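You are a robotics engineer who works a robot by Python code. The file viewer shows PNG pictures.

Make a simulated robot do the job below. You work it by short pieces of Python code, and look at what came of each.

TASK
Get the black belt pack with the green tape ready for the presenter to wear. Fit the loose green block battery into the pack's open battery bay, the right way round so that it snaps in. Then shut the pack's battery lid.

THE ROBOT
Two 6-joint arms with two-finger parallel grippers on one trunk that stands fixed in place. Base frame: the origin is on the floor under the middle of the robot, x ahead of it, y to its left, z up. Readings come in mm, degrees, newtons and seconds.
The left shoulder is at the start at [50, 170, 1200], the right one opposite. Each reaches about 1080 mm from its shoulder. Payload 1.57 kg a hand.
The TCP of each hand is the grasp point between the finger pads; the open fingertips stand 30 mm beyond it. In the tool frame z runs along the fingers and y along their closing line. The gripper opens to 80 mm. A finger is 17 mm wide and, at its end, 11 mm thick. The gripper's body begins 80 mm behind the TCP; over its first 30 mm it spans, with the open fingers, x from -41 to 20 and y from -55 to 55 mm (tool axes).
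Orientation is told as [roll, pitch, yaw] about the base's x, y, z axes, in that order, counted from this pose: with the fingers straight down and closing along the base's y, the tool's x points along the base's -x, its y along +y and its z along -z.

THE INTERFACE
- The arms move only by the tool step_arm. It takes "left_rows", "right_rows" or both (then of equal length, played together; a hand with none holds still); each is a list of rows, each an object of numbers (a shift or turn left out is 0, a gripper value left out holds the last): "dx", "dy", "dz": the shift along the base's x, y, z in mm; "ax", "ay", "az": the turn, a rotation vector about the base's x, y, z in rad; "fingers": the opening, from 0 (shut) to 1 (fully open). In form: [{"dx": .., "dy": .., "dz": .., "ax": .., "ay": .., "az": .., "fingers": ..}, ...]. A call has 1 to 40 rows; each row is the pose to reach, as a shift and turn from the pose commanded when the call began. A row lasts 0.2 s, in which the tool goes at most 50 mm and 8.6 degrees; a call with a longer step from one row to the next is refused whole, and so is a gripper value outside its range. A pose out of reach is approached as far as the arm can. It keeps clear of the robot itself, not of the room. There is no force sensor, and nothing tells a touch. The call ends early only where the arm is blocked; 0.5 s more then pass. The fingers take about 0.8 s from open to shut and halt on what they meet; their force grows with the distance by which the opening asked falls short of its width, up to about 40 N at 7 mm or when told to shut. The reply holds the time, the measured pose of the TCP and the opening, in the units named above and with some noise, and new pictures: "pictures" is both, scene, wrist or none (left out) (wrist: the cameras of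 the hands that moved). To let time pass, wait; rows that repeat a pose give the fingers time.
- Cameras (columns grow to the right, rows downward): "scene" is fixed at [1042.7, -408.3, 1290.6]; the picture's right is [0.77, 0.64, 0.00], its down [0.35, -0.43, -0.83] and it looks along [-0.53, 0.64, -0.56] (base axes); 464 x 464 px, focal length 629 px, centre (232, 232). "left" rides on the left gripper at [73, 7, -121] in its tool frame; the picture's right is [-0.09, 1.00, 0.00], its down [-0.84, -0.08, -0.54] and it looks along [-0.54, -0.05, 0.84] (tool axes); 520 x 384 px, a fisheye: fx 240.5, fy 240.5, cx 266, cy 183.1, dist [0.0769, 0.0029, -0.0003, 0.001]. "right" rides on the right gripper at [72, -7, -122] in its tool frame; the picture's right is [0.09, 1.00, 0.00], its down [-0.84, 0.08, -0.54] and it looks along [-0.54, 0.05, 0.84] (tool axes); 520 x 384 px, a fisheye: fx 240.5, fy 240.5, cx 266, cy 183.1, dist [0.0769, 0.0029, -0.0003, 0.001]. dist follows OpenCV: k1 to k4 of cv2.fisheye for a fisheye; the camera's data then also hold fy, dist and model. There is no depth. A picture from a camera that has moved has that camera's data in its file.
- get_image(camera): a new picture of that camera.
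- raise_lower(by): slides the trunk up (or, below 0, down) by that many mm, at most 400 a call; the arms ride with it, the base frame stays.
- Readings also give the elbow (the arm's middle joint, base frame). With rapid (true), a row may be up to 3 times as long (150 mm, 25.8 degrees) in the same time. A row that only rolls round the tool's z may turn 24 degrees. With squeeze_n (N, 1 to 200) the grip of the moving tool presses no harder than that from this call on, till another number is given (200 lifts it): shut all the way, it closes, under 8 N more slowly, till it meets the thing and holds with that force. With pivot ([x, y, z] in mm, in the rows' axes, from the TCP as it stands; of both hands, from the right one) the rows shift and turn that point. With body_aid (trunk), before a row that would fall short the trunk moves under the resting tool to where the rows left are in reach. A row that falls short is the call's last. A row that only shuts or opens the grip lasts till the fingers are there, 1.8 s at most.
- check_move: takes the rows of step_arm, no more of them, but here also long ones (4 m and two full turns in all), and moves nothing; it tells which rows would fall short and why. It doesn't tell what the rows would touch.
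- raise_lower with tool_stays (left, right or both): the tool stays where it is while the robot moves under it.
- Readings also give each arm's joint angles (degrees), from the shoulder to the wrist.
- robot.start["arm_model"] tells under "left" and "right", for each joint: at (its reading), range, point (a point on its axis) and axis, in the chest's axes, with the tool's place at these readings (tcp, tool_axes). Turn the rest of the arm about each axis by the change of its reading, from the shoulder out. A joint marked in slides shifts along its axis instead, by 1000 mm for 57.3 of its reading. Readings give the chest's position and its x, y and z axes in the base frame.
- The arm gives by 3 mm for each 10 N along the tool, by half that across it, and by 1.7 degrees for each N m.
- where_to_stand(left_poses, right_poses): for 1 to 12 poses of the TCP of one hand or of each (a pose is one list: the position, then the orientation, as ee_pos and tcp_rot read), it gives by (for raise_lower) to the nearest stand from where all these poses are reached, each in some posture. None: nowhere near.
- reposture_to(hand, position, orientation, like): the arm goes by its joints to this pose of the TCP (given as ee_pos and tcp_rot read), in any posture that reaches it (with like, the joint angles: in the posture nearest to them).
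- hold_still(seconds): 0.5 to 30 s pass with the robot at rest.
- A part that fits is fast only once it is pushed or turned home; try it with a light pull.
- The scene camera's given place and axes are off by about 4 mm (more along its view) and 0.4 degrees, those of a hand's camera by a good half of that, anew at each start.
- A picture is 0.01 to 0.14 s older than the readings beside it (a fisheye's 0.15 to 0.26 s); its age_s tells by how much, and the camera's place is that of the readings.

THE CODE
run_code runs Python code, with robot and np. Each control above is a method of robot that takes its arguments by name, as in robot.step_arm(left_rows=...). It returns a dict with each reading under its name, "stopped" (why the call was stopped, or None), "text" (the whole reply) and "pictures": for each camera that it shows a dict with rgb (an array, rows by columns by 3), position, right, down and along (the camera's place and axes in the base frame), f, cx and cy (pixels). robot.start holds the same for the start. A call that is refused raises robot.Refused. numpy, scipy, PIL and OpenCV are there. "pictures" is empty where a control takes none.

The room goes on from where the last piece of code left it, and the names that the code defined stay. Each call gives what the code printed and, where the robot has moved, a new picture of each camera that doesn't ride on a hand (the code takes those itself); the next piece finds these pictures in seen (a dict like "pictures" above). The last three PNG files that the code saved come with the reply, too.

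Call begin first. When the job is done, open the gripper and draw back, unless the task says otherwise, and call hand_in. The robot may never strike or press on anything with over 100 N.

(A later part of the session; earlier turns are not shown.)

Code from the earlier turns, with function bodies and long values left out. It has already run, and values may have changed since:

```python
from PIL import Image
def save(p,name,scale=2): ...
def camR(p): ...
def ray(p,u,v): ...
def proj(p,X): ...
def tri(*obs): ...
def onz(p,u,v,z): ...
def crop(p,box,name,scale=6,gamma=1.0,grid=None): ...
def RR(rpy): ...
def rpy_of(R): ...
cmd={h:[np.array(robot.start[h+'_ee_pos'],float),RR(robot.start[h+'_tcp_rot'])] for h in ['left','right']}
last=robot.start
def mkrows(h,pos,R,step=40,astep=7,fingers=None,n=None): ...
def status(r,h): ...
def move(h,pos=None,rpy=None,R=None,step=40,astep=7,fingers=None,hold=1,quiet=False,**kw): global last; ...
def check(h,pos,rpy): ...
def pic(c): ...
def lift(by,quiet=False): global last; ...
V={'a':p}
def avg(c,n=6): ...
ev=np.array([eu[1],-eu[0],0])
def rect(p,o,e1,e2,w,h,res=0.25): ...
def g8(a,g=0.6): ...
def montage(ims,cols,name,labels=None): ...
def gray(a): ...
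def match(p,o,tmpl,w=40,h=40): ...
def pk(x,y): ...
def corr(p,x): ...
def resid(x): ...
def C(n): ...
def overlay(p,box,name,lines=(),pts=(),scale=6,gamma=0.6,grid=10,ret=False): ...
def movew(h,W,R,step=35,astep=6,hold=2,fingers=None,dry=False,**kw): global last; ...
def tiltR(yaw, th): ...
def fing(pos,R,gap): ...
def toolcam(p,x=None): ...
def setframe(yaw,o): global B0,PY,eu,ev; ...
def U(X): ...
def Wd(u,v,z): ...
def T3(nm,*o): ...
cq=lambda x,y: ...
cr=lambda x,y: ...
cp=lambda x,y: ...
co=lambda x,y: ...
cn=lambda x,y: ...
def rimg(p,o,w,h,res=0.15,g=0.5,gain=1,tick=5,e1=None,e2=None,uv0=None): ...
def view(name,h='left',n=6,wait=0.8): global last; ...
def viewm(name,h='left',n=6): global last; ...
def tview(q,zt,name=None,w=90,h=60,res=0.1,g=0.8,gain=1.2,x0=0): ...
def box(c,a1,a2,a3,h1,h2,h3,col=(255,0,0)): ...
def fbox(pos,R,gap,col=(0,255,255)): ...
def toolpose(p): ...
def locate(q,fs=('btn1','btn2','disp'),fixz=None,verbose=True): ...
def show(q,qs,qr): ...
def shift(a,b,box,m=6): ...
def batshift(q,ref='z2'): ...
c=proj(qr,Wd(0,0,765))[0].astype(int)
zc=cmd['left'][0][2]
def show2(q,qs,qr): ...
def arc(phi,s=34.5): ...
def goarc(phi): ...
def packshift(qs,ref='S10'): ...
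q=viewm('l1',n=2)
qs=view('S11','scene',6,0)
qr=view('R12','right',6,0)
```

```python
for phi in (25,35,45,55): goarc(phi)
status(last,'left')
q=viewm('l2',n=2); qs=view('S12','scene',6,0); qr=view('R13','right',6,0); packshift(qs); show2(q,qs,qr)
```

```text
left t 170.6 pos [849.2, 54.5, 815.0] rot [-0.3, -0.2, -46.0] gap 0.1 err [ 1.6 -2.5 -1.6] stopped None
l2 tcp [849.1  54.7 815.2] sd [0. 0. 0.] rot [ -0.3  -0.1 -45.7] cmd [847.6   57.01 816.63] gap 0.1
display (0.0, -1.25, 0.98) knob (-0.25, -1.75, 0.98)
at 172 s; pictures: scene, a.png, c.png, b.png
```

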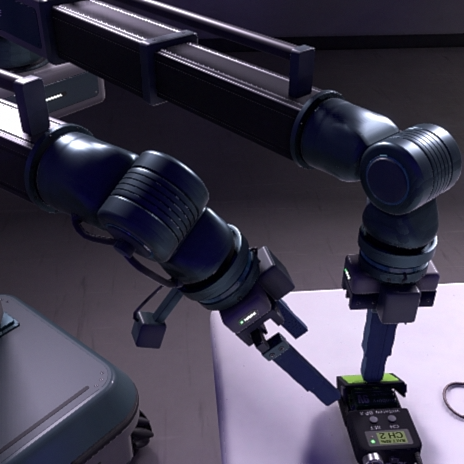

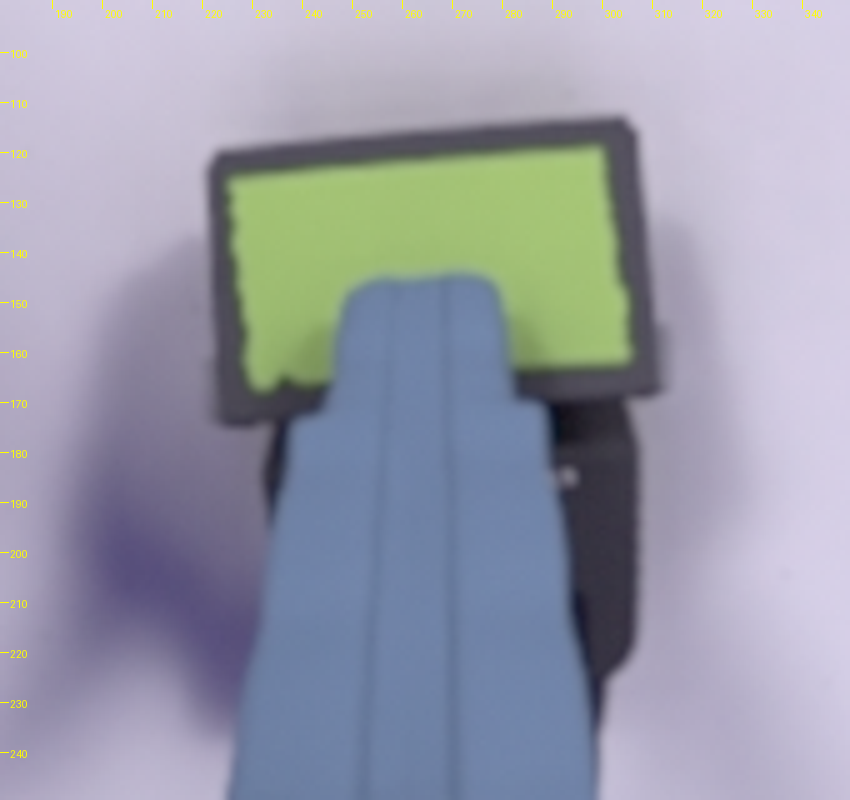

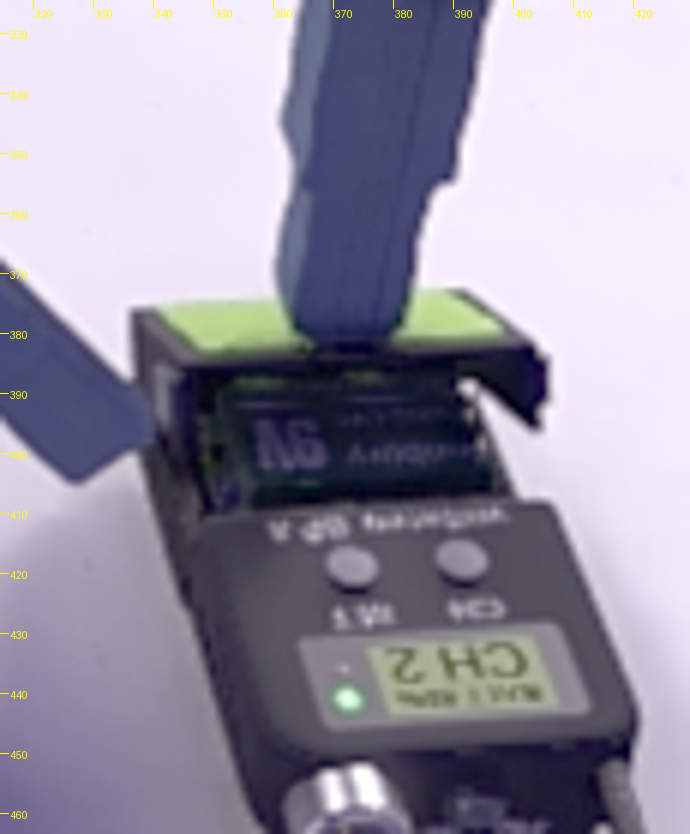

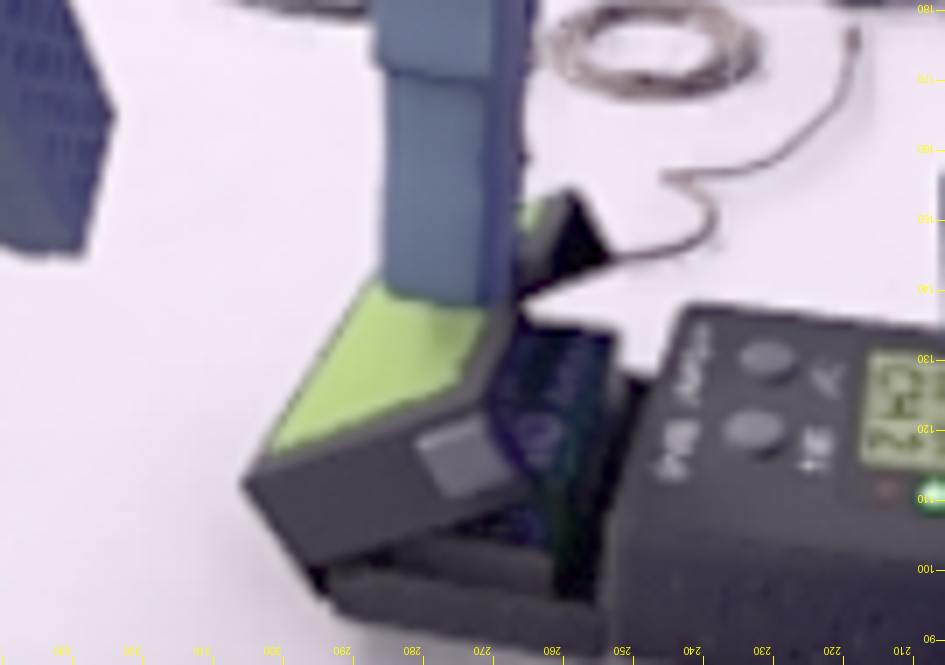

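```python
for phi in (61,67,73):
    goarc(phi); qs=view('S13','scene',4,0.5); print(phi,U(last['left_ee_pos']),U(cmd['left'][0]),end=' '); packshift(qs)
q=viewm('l3',n=2); qs=view('S13','scene',6,0); qr=view('R14','right',6,0); show2(q,qs,qr)
```

```text
61 [ -1.7  -6.4 814.2] [ -1.   -9.  814.8] display (0.25, 0.0, 0.99) knob (0.0, 0.0, 0.99)
67 [-6.000e-01 -3.400e+00  8.113e+02] [ -1.   -5.2 812.7] display (0.25, 0.0, 0.99) knob (0.0, 0.0, 0.99)
73 [ -1.9   1.1 809.7] [ -1.   -1.7 810.1] display (0.25, 0.0, 0.99) knob (0.0, 0.0, 0.99)
l3 tcp [856.7  46.2 809.7] sd [0. 0. 0.] rot [ -0.2  -0.1 -45.8] cmd [855.38  48.95 810.08] gap 0.1
at 180 s; pictures: scene, a.png, c.png, b.png
```

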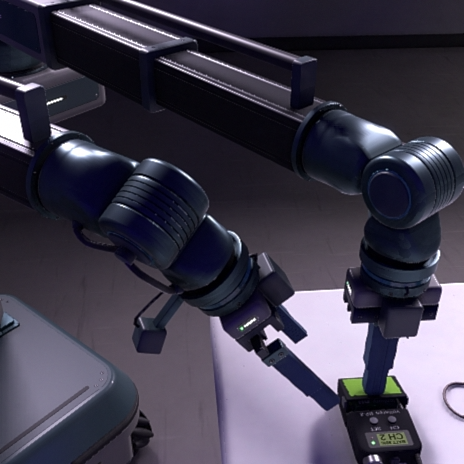

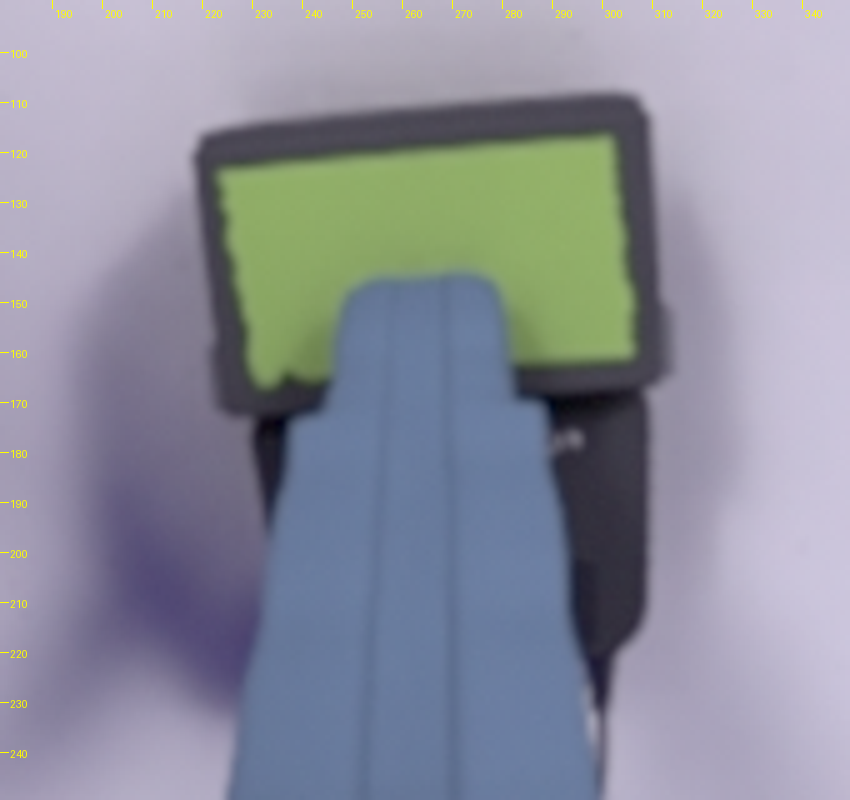

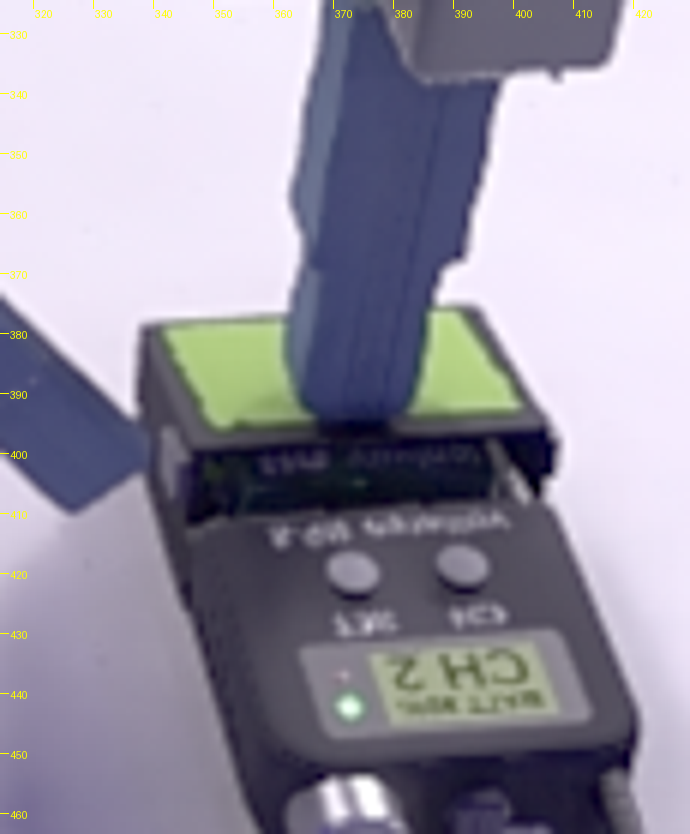

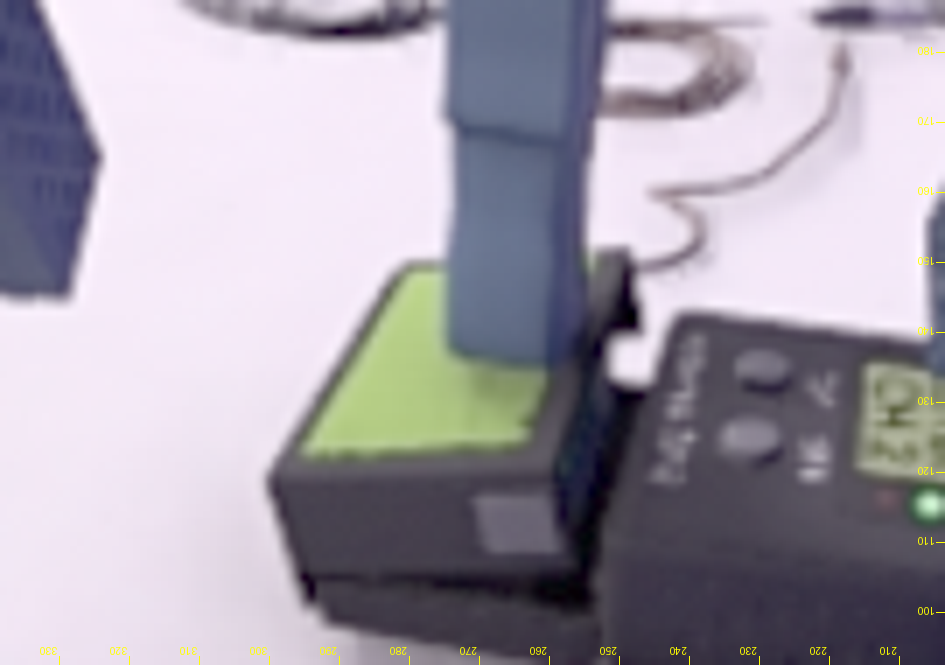

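```python
for phi in (78,82,86):
    goarc(phi); qs=view('S14','scene',4,0.5); print(phi,U(last['left_ee_pos']),U(cmd['left'][0]),end=' '); packshift(qs)
q=viewm('l4',n=2); qs=view('S14','scene',6,0); qr=view('R15','right',6,0); show2(q,qs,qr)
```

```text
78 [ -2.4   2.  807.8] [ -1.    1.  807.7] display (0.25, 0.0, 0.99) knob (0.0, 0.0, 0.99)
82 [ -0.9   5.2 804.6] [ -1.    3.  805.6] display (0.25, 0.0, 0.99) knob (0.0, 0.0, 0.99)
86 [ -1.3   8.4 803.6] [ -1.    4.8 803.4] display (0.25, 0.0, 0.99) knob (0.0, 0.0, 0.99)
l4 tcp [862.2   41.35 803.6 ] sd [0.   0.05 0.  ] rot [ -0.2  -0.1 -45.8] cmd [859.92  44.24 803.35] gap 0.1
at 187 s; pictures: scene, a.png, c.png, b.png
```

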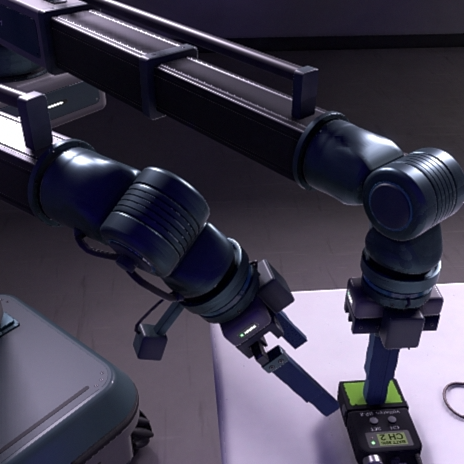

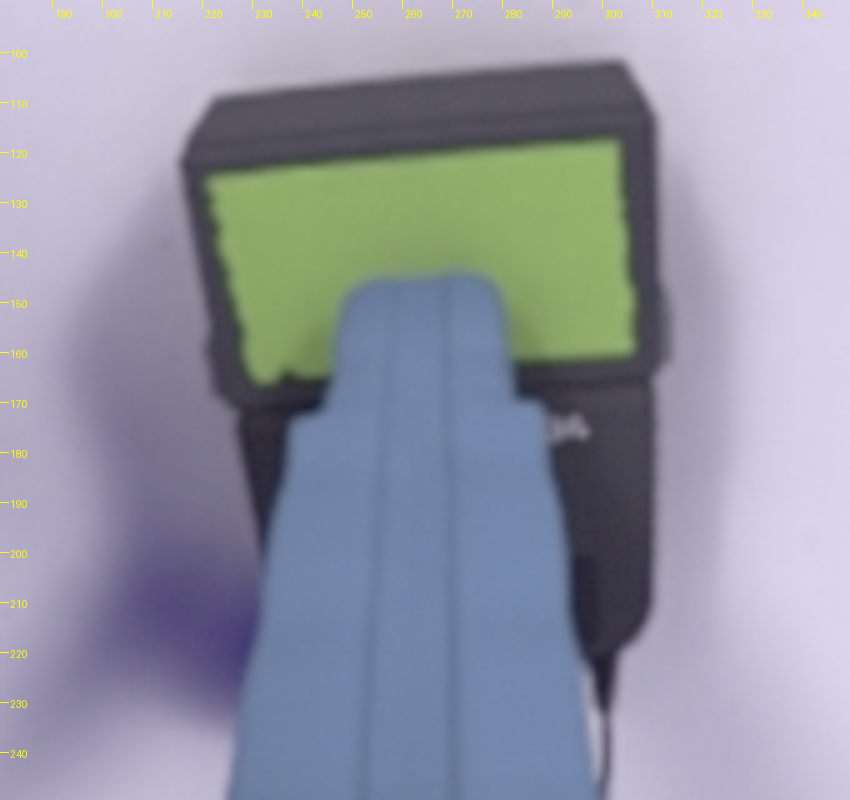

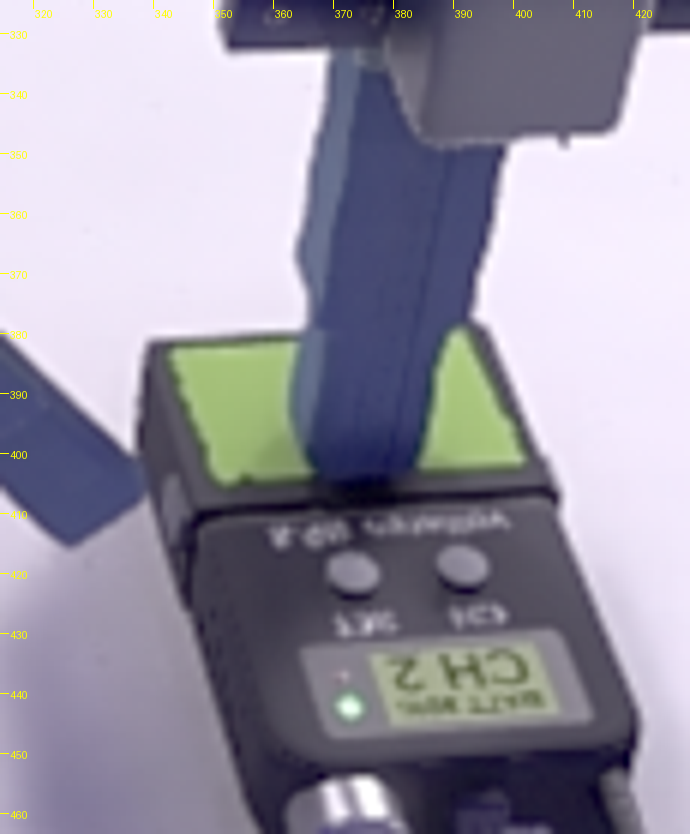

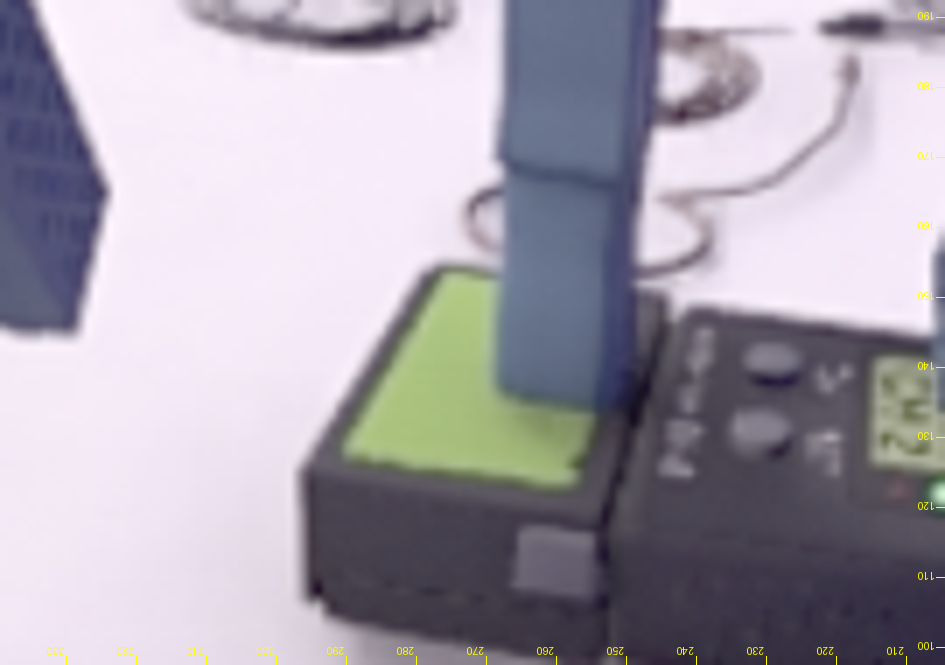

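```python
for i in range(3):
    lift(-1.5,True); qs=view('S15%d'%i,'scene',6,0.8)
    print(U(last['left_ee_pos']),U(cmd['left'][0]),'lid corner',shift(V['S14'],qs,(346,397,362,408)),'lid R',shift(V['S14'],qs,(394,394,409,406)),'finger',shift(V['S14'],qs,(360,360,372,385)),end=' '); packshift(qs)
q=viewm('l5',n=2); qs=view('S15','scene',6,0); qr=view('R16','right',6,0); show2(q,qs,qr)
```

```text
[ -2.4   6.6 802. ] [ -1.    4.8 801.9] lid corner (0.0, 0.0, 1.0) lid R (0.0, 0.0, 1.0) finger (-0.5, 0.0, 1.0) display (0.25, 0.0, 0.99) knob (0.0, 0.0, 0.99)
[ -2.4   6.7 801.6] [ -1.    4.8 800.4] lid corner (0.0, 0.25, 1.0) lid R (0.0, 0.25, 1.0) finger (-0.5, 0.0, 1.0) display (0.25, 0.0, 0.99) knob (0.0, 0.0, 0.99)
[ -2.4   7.5 801.2] [ -1.    4.8 798.9] lid corner (-0.75, -1.75, 0.96) lid R (0.0, 0.25, 1.0) finger (-0.75, 0.25, 0.99) display (0.0, 0.0, 0.99) knob (0.0, 0.0, 0.99)
l5 tcp [860.8  41.3 801.2] sd [0. 0. 0.] rot [  0.3   0.  -45.8] cmd [859.92  44.24 798.85] gap 0.1
at 193 s; pictures: scene, a.png, c.png, b.png
```

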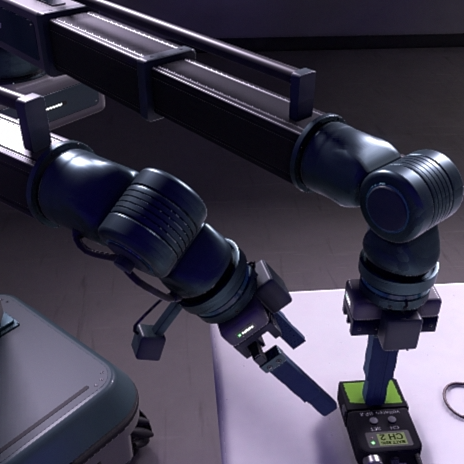

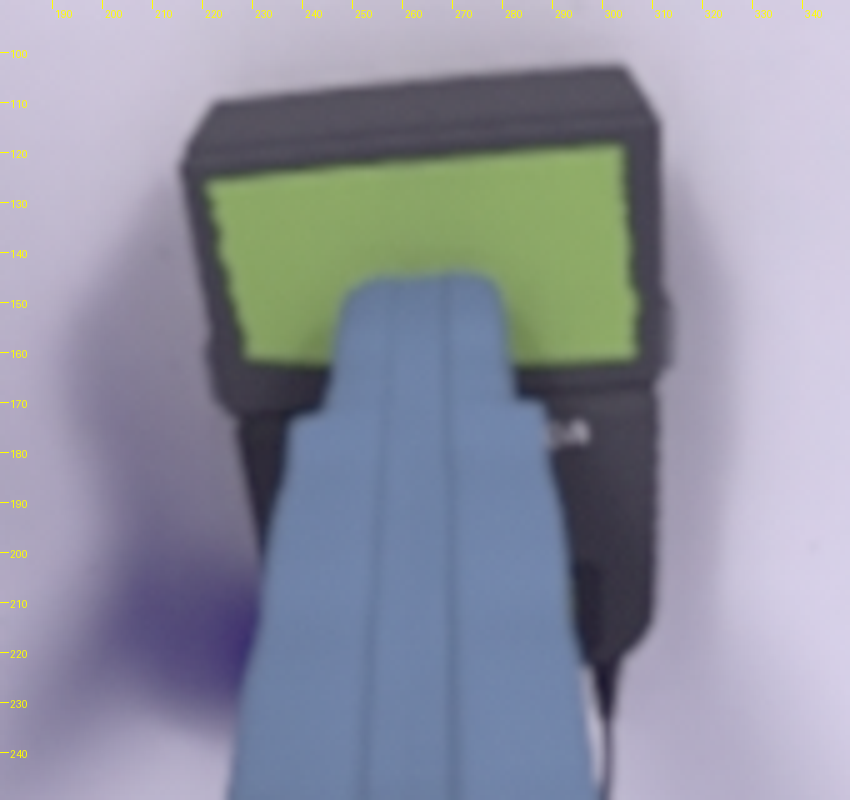

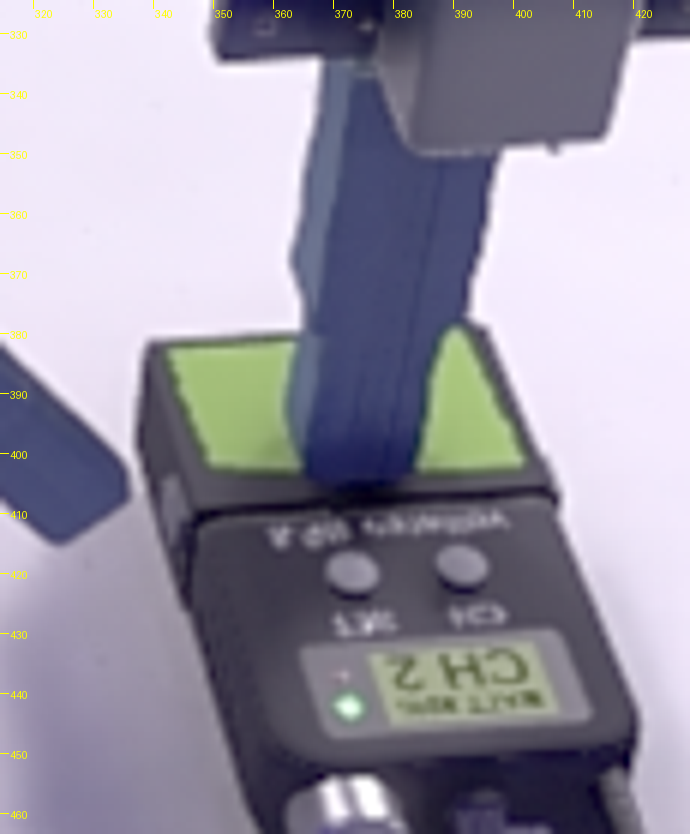

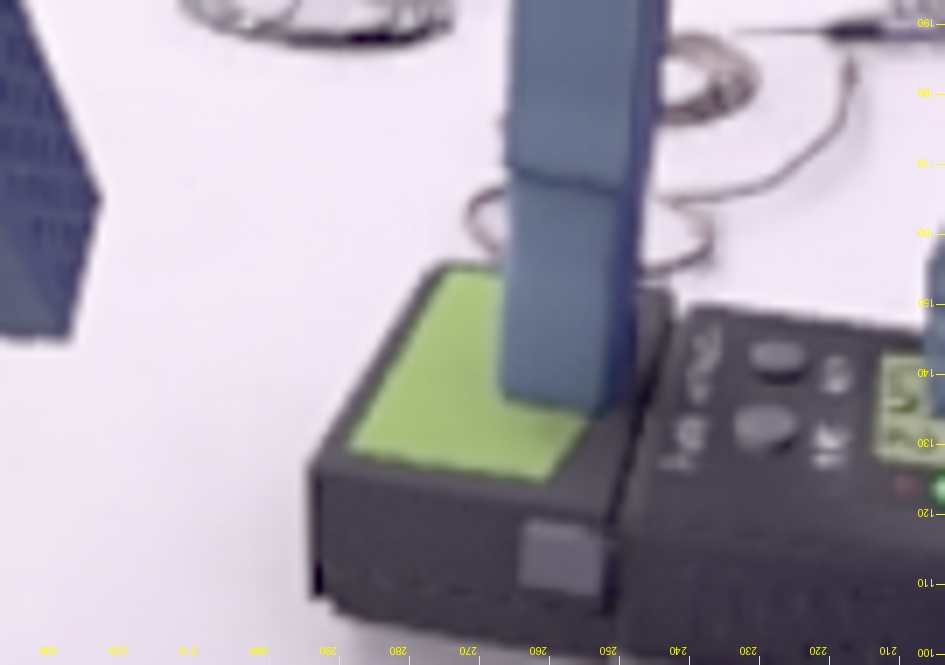

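```python
lift(40); qs=view('S16','scene',8,0.8); packshift(qs)
move('left',fingers=1,hold=5,squeeze_n=200)
q=viewm('l6',n=3); qs=view('S17','scene',8,0); qr=view('R17','right',6,0); show2(q,qs,qr)
Image.fromarray(rimg(C('l6'),Wd(0,15,772),90,130,0.14,0.55,1.2)).save('a.png')
```

```text
left t 194.0 pos [862.3, 41.5, 838.4] rot [0.0, 0.3, -45.8] gap 0.1 err [ 2.4 -2.7 -0.5] stopped None
right t 194.0 pos [806.6, -23.3, 880.3] rot [0.3, -36.3, 53.2] gap 80.2 err [ 2.3 -0.8 -1.2] stopped None
display (0.25, 0.0, 0.99) knob (0.0, 0.0, 0.98)
left t 197.1 pos [861.7, 42.9, 837.6] rot [-0.1, -0.1, -45.8] gap 79.9 err [ 1.8 -1.3 -1.3] stopped None
l6 tcp [861.7   42.83 837.6 ] sd [0.   0.05 0.  ] rot [ -0.1  -0.1 -45.8] cmd [859.92  44.24 838.85] gap 79.9
at 199 s; pictures: scene, c.png, b.png, a.png
```

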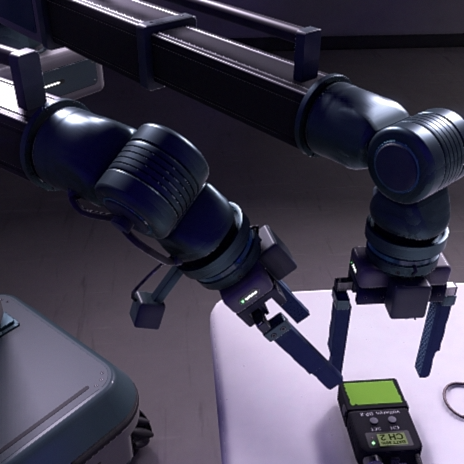

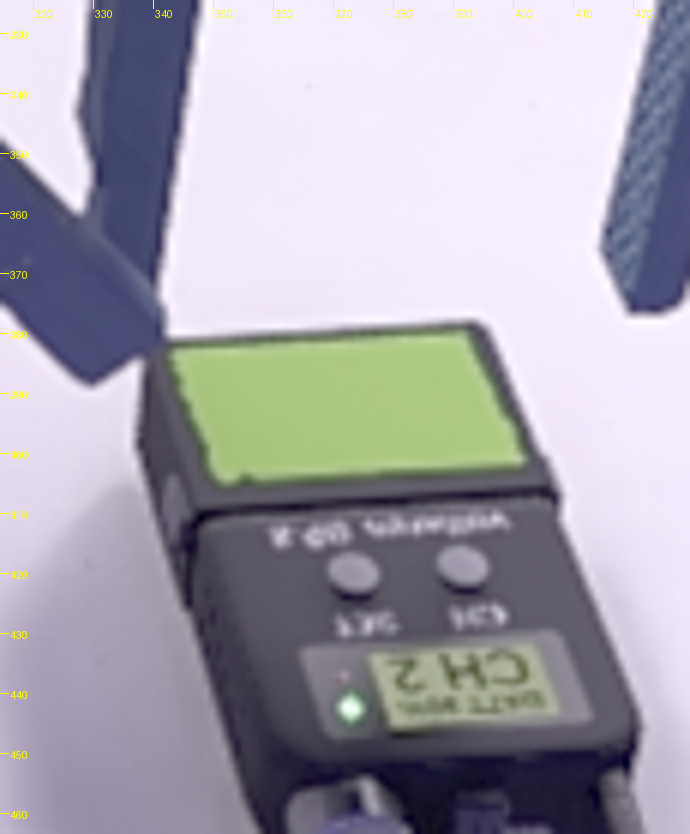

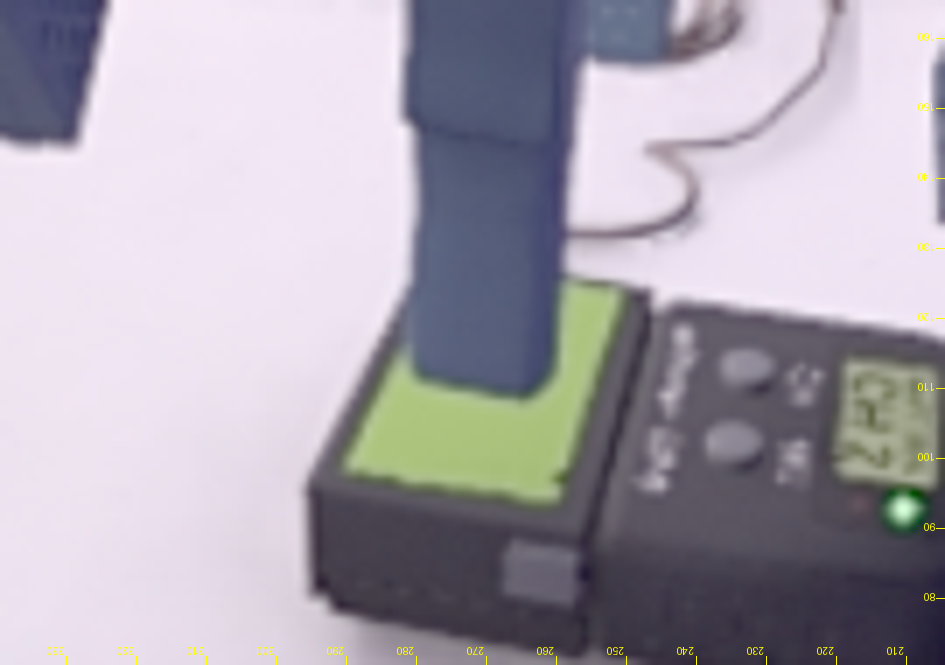

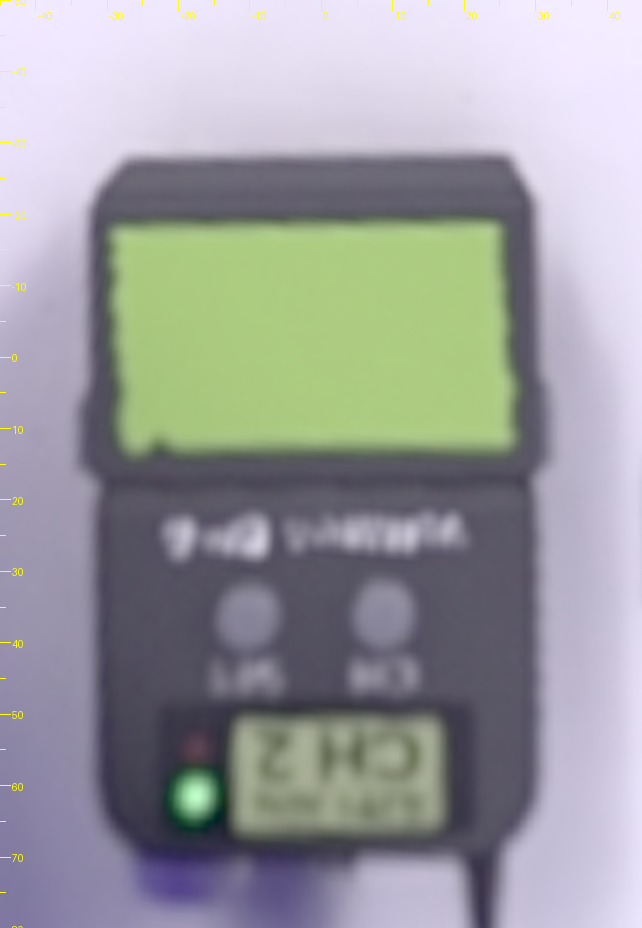

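```python
lift(30,True)
movew('left',[720,200],RR([0,0,-20]))
movew('left',[575,365],RR([0,0,0]))
Rr=tiltR(44,75); T=Wd(-62,0,0); W=T-220*Rr[:,2]
movew('right',W,Rr)
zc=cmd['right'][0][2]; print(zc)
lift(850-zc)
q=view('R18','right',4); print(U(q['position'])); save({'rgb':g8(q['rgb'],0.7)},'a.png',1)
```

```text
left t 202.0 pos [722.1, 197.5, 867.0] rot [0.0, -0.2, -20.0] gap 79.9 err [ 2.1 -2.5 -1.9] stopped None
left t 203.9 pos [574.4, 362.4, 868.4] rot [-0.1, 0.3, 0.1] gap 79.9 err [-0.6 -2.6 -0.5] stopped None
right t 205.9 pos [815.0, 4.0, 1030.0] rot [-0.1, -75.2, 44.3] gap 80.2 err [ 2.3 -1.3 -2.5] stopped None
1032.5133972785666
left t 208.5 pos [573.8, 364.1, 687.6] rot [-0.1, 0.3, 0.1] gap 79.9 err [-1.2 -0.9  1.3] stopped None
right t 208.5 pos [814.4, 4.4, 851.0] rot [-0.1, -75.2, 44.3] gap 80.2 err [ 1.7 -0.9  1. ] stopped None
[-196.9    9.5  811.2]
at 209 s; pictures: scene, a.png
```

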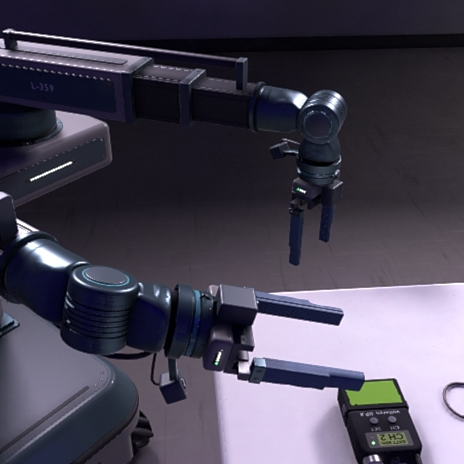

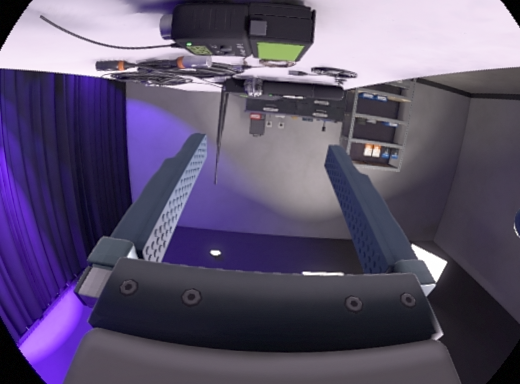

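```python
lift(-30,True)
q=view('R19','right',12,1.0); print(U(q['position']))
ims=[rimg(q,Wd(-32,20,760),110,45,0.08,g,gain,e1=ev,e2=np.array([0,0,-1.]),uv0=(20,-760)) for g,gain in ((0.6,1.2),(1.0,6))]
montage(ims,1,'b.png')
```

```text
[-197.7   10.4  781.6]
at 211 s; pictures: scene, b.png
```

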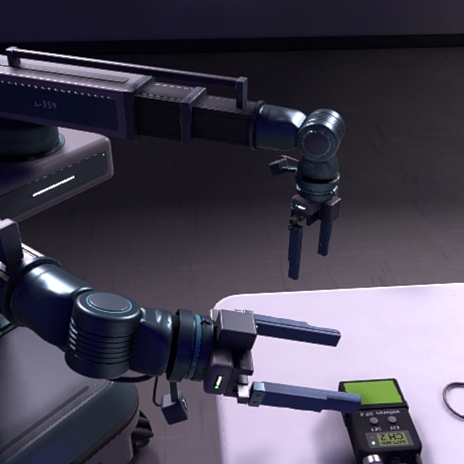

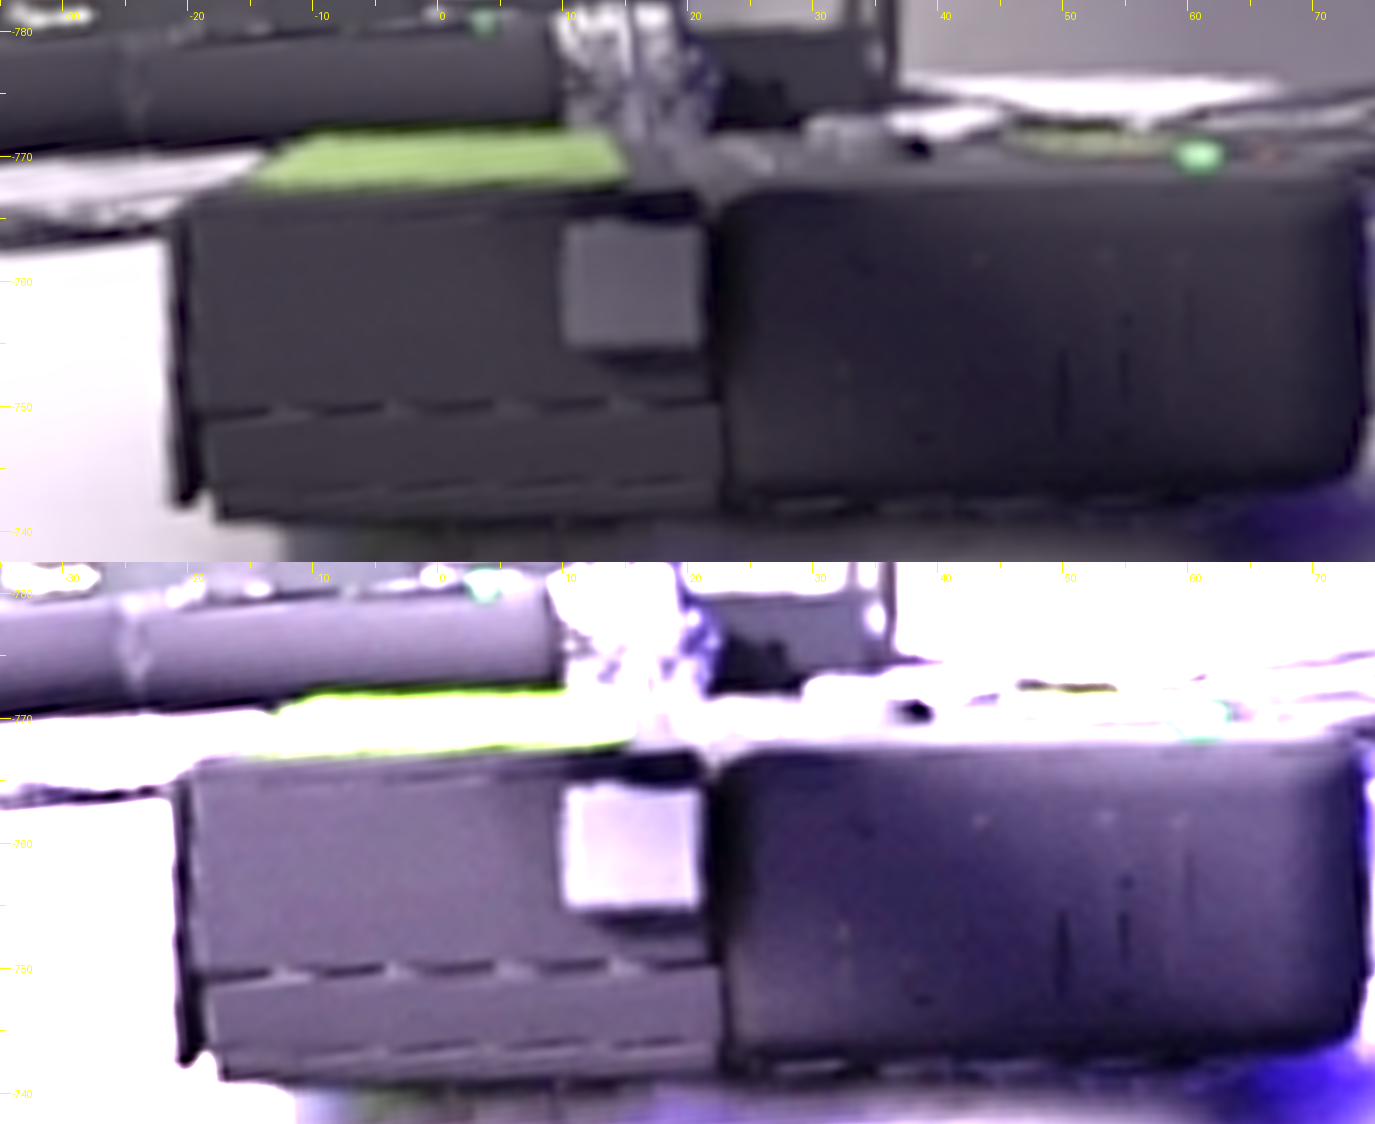

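```python
lift(200,True); lift(110,True)
movew('right',[635,-170],RR([0,0,44]))
movew('right',[635,-170],RR([0,0,0]))
qs=view('Sf','scene',8,2.0); print(last['text'])
print('display vs. before',shift(V['S17'],qs,(366,431,420,450)),'lid',shift(V['S17'],qs,(345,378,408,410)),'body vs. start',shift(V['s'],qs,(358,410,410,428)))
crop(qs,(270,300,464,464),'a.png',5,0.7)
save(pic('right'),'b.png')
```

```text
right t 218.3 pos [697.4, -110.4, 981.0] rot [-0.1, -20.6, 44.0] gap 80.2 err [62.4 59.6 14.1] stopped None
clock: 218.3
left_ee_pos: [574.5, 363.4, 966.3]
left_tcp_rot: [-0.1, 0.3, 0.1]
left_finger_gap: 79.9
left_joint angles: [20.2, 0.0, 4.4, 4.7, 0.0, -90.2, -20.1]
left_elbow: [483.5, 327.8, 1186.8]
right_ee_pos: [697.4, -110.4, 981.0]
right_tcp_rot: [-0.1, -20.6, 44.0]
right_finger_gap: 80.2
right_joint angles: [-0.6, 0.0, 5.5, 5.5, 14.4, -75.2, -45.3]
right_elbow: [538.1, -166.2, 1190.8]
right hand out of reach, approached as far as the arm can: row 10 (row 10: the arm can't take that pose from this posture; short by 12.0 mm and 3.0 degrees)
right joints allow a turn about the tool's z of: [210.0, -120.0]
trunk travel left (down, up): [-693.0, 277.0]
chest position: [1.8, 1.0, 1186.5]
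chest axes: [[1.0, 0.0, -0.0012], [0.0, 1.0, -0.0003], [0.0012, 0.0003, 1.0]]
right t 220.5 pos [637.5, -171.5, 968.0] rot [0.1, 0.4, 0.0] gap 80.2 err [ 2.5 -1.5  1.1] stopped None
clock: 222.5
left_ee_pos: [574.5, 363.3, 966.3]
left_tcp_rot: [-0.1, 0.3, 0.1]
left_finger_gap: 79.9
left_joint angles: [20.2, 0.0, 4.4, 4.7, 0.0, -90.2, -20.1]
left_elbow: [483.5, 327.8, 1186.8]
right_ee_pos: [637.7, -171.3, 968.0]
right_tcp_rot: [0.1, 0.4, 0.3]
right_finger_gap: 80.2
right_joint angles: [0.1, 0.0, 5.4, 5.4, 0.1, -90.3, -0.3]
right_elbow: [538.7, -170.4, 1186.1]
trunk travel left (down, up): [-693.0, 277.0]
chest position: [1.8, 0.9, 1186.5]
chest axes: [[1.0, 0.0, -0.0012], [0.0, 1.0, -0.0003], [0.0012, 0.0003, 1.0]]
display vs. before (0.0, 0.0, 0.91) lid (0.0, 0.0, 0.99) body vs. start (0.0, 0.5, 0.94)
at 223 s; pictures: scene, a.png, b.png
```

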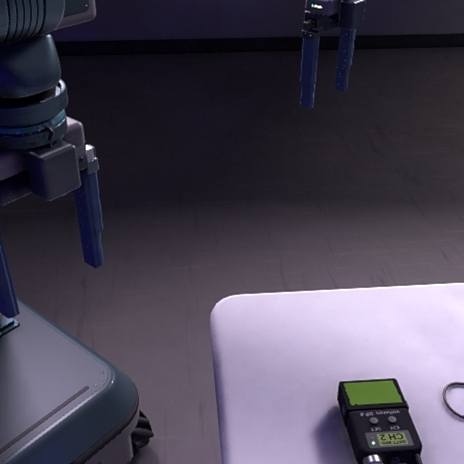

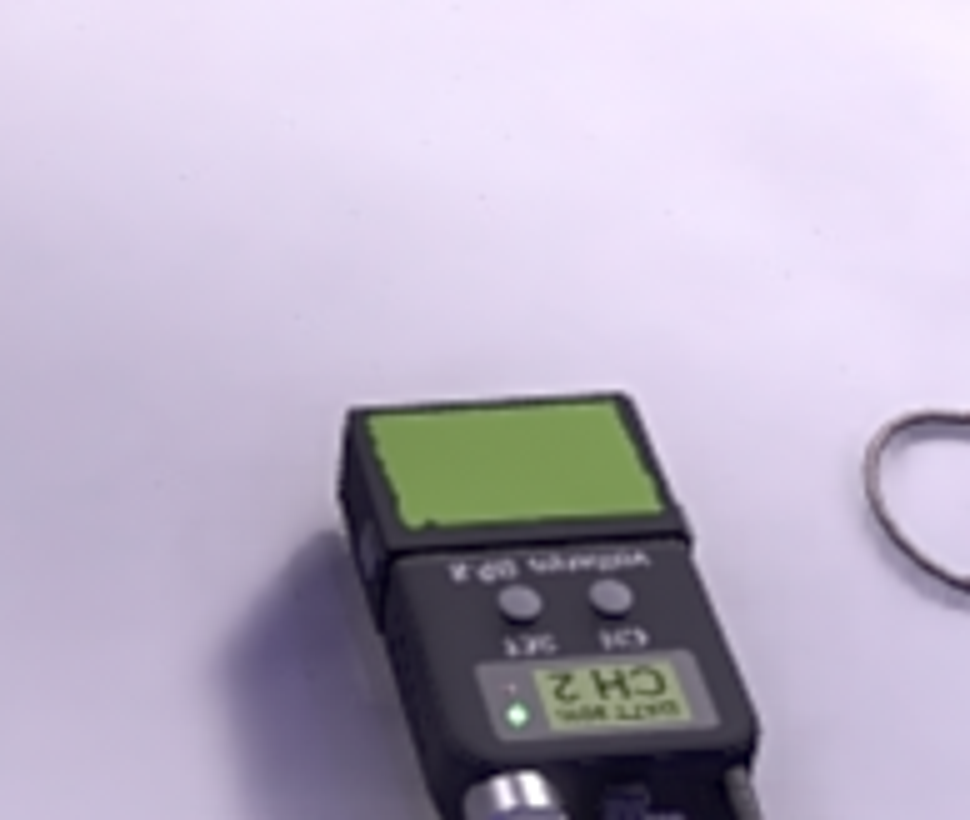

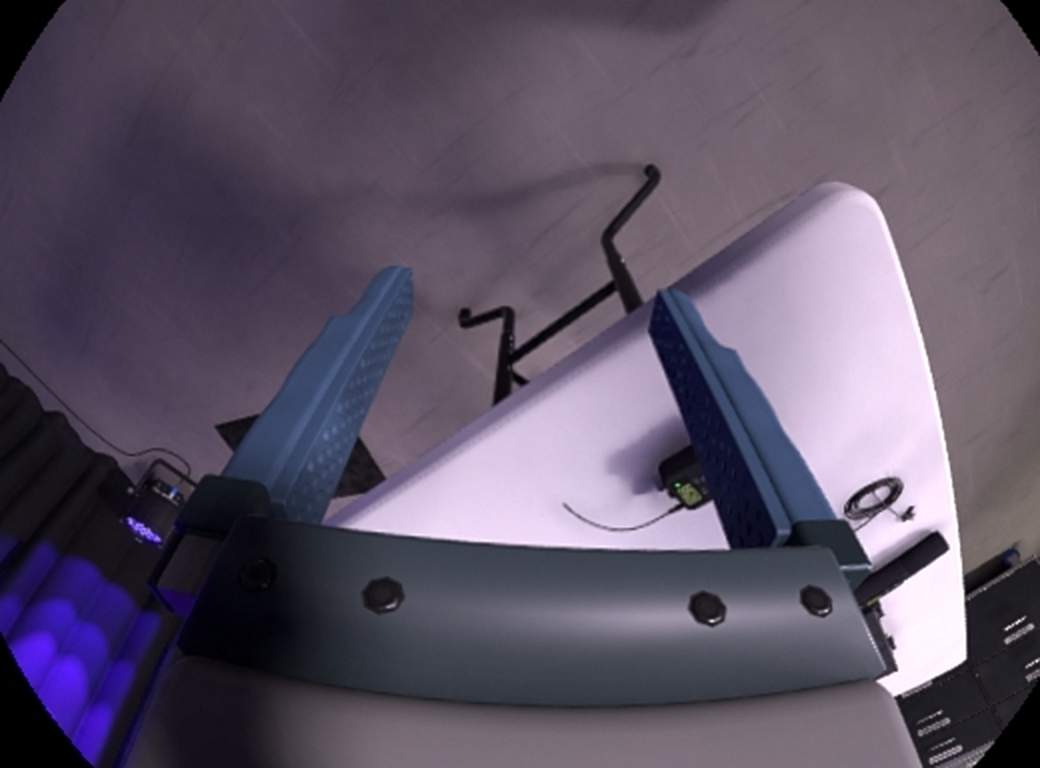

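Request:
hand_in()

```text
Handed in.
```

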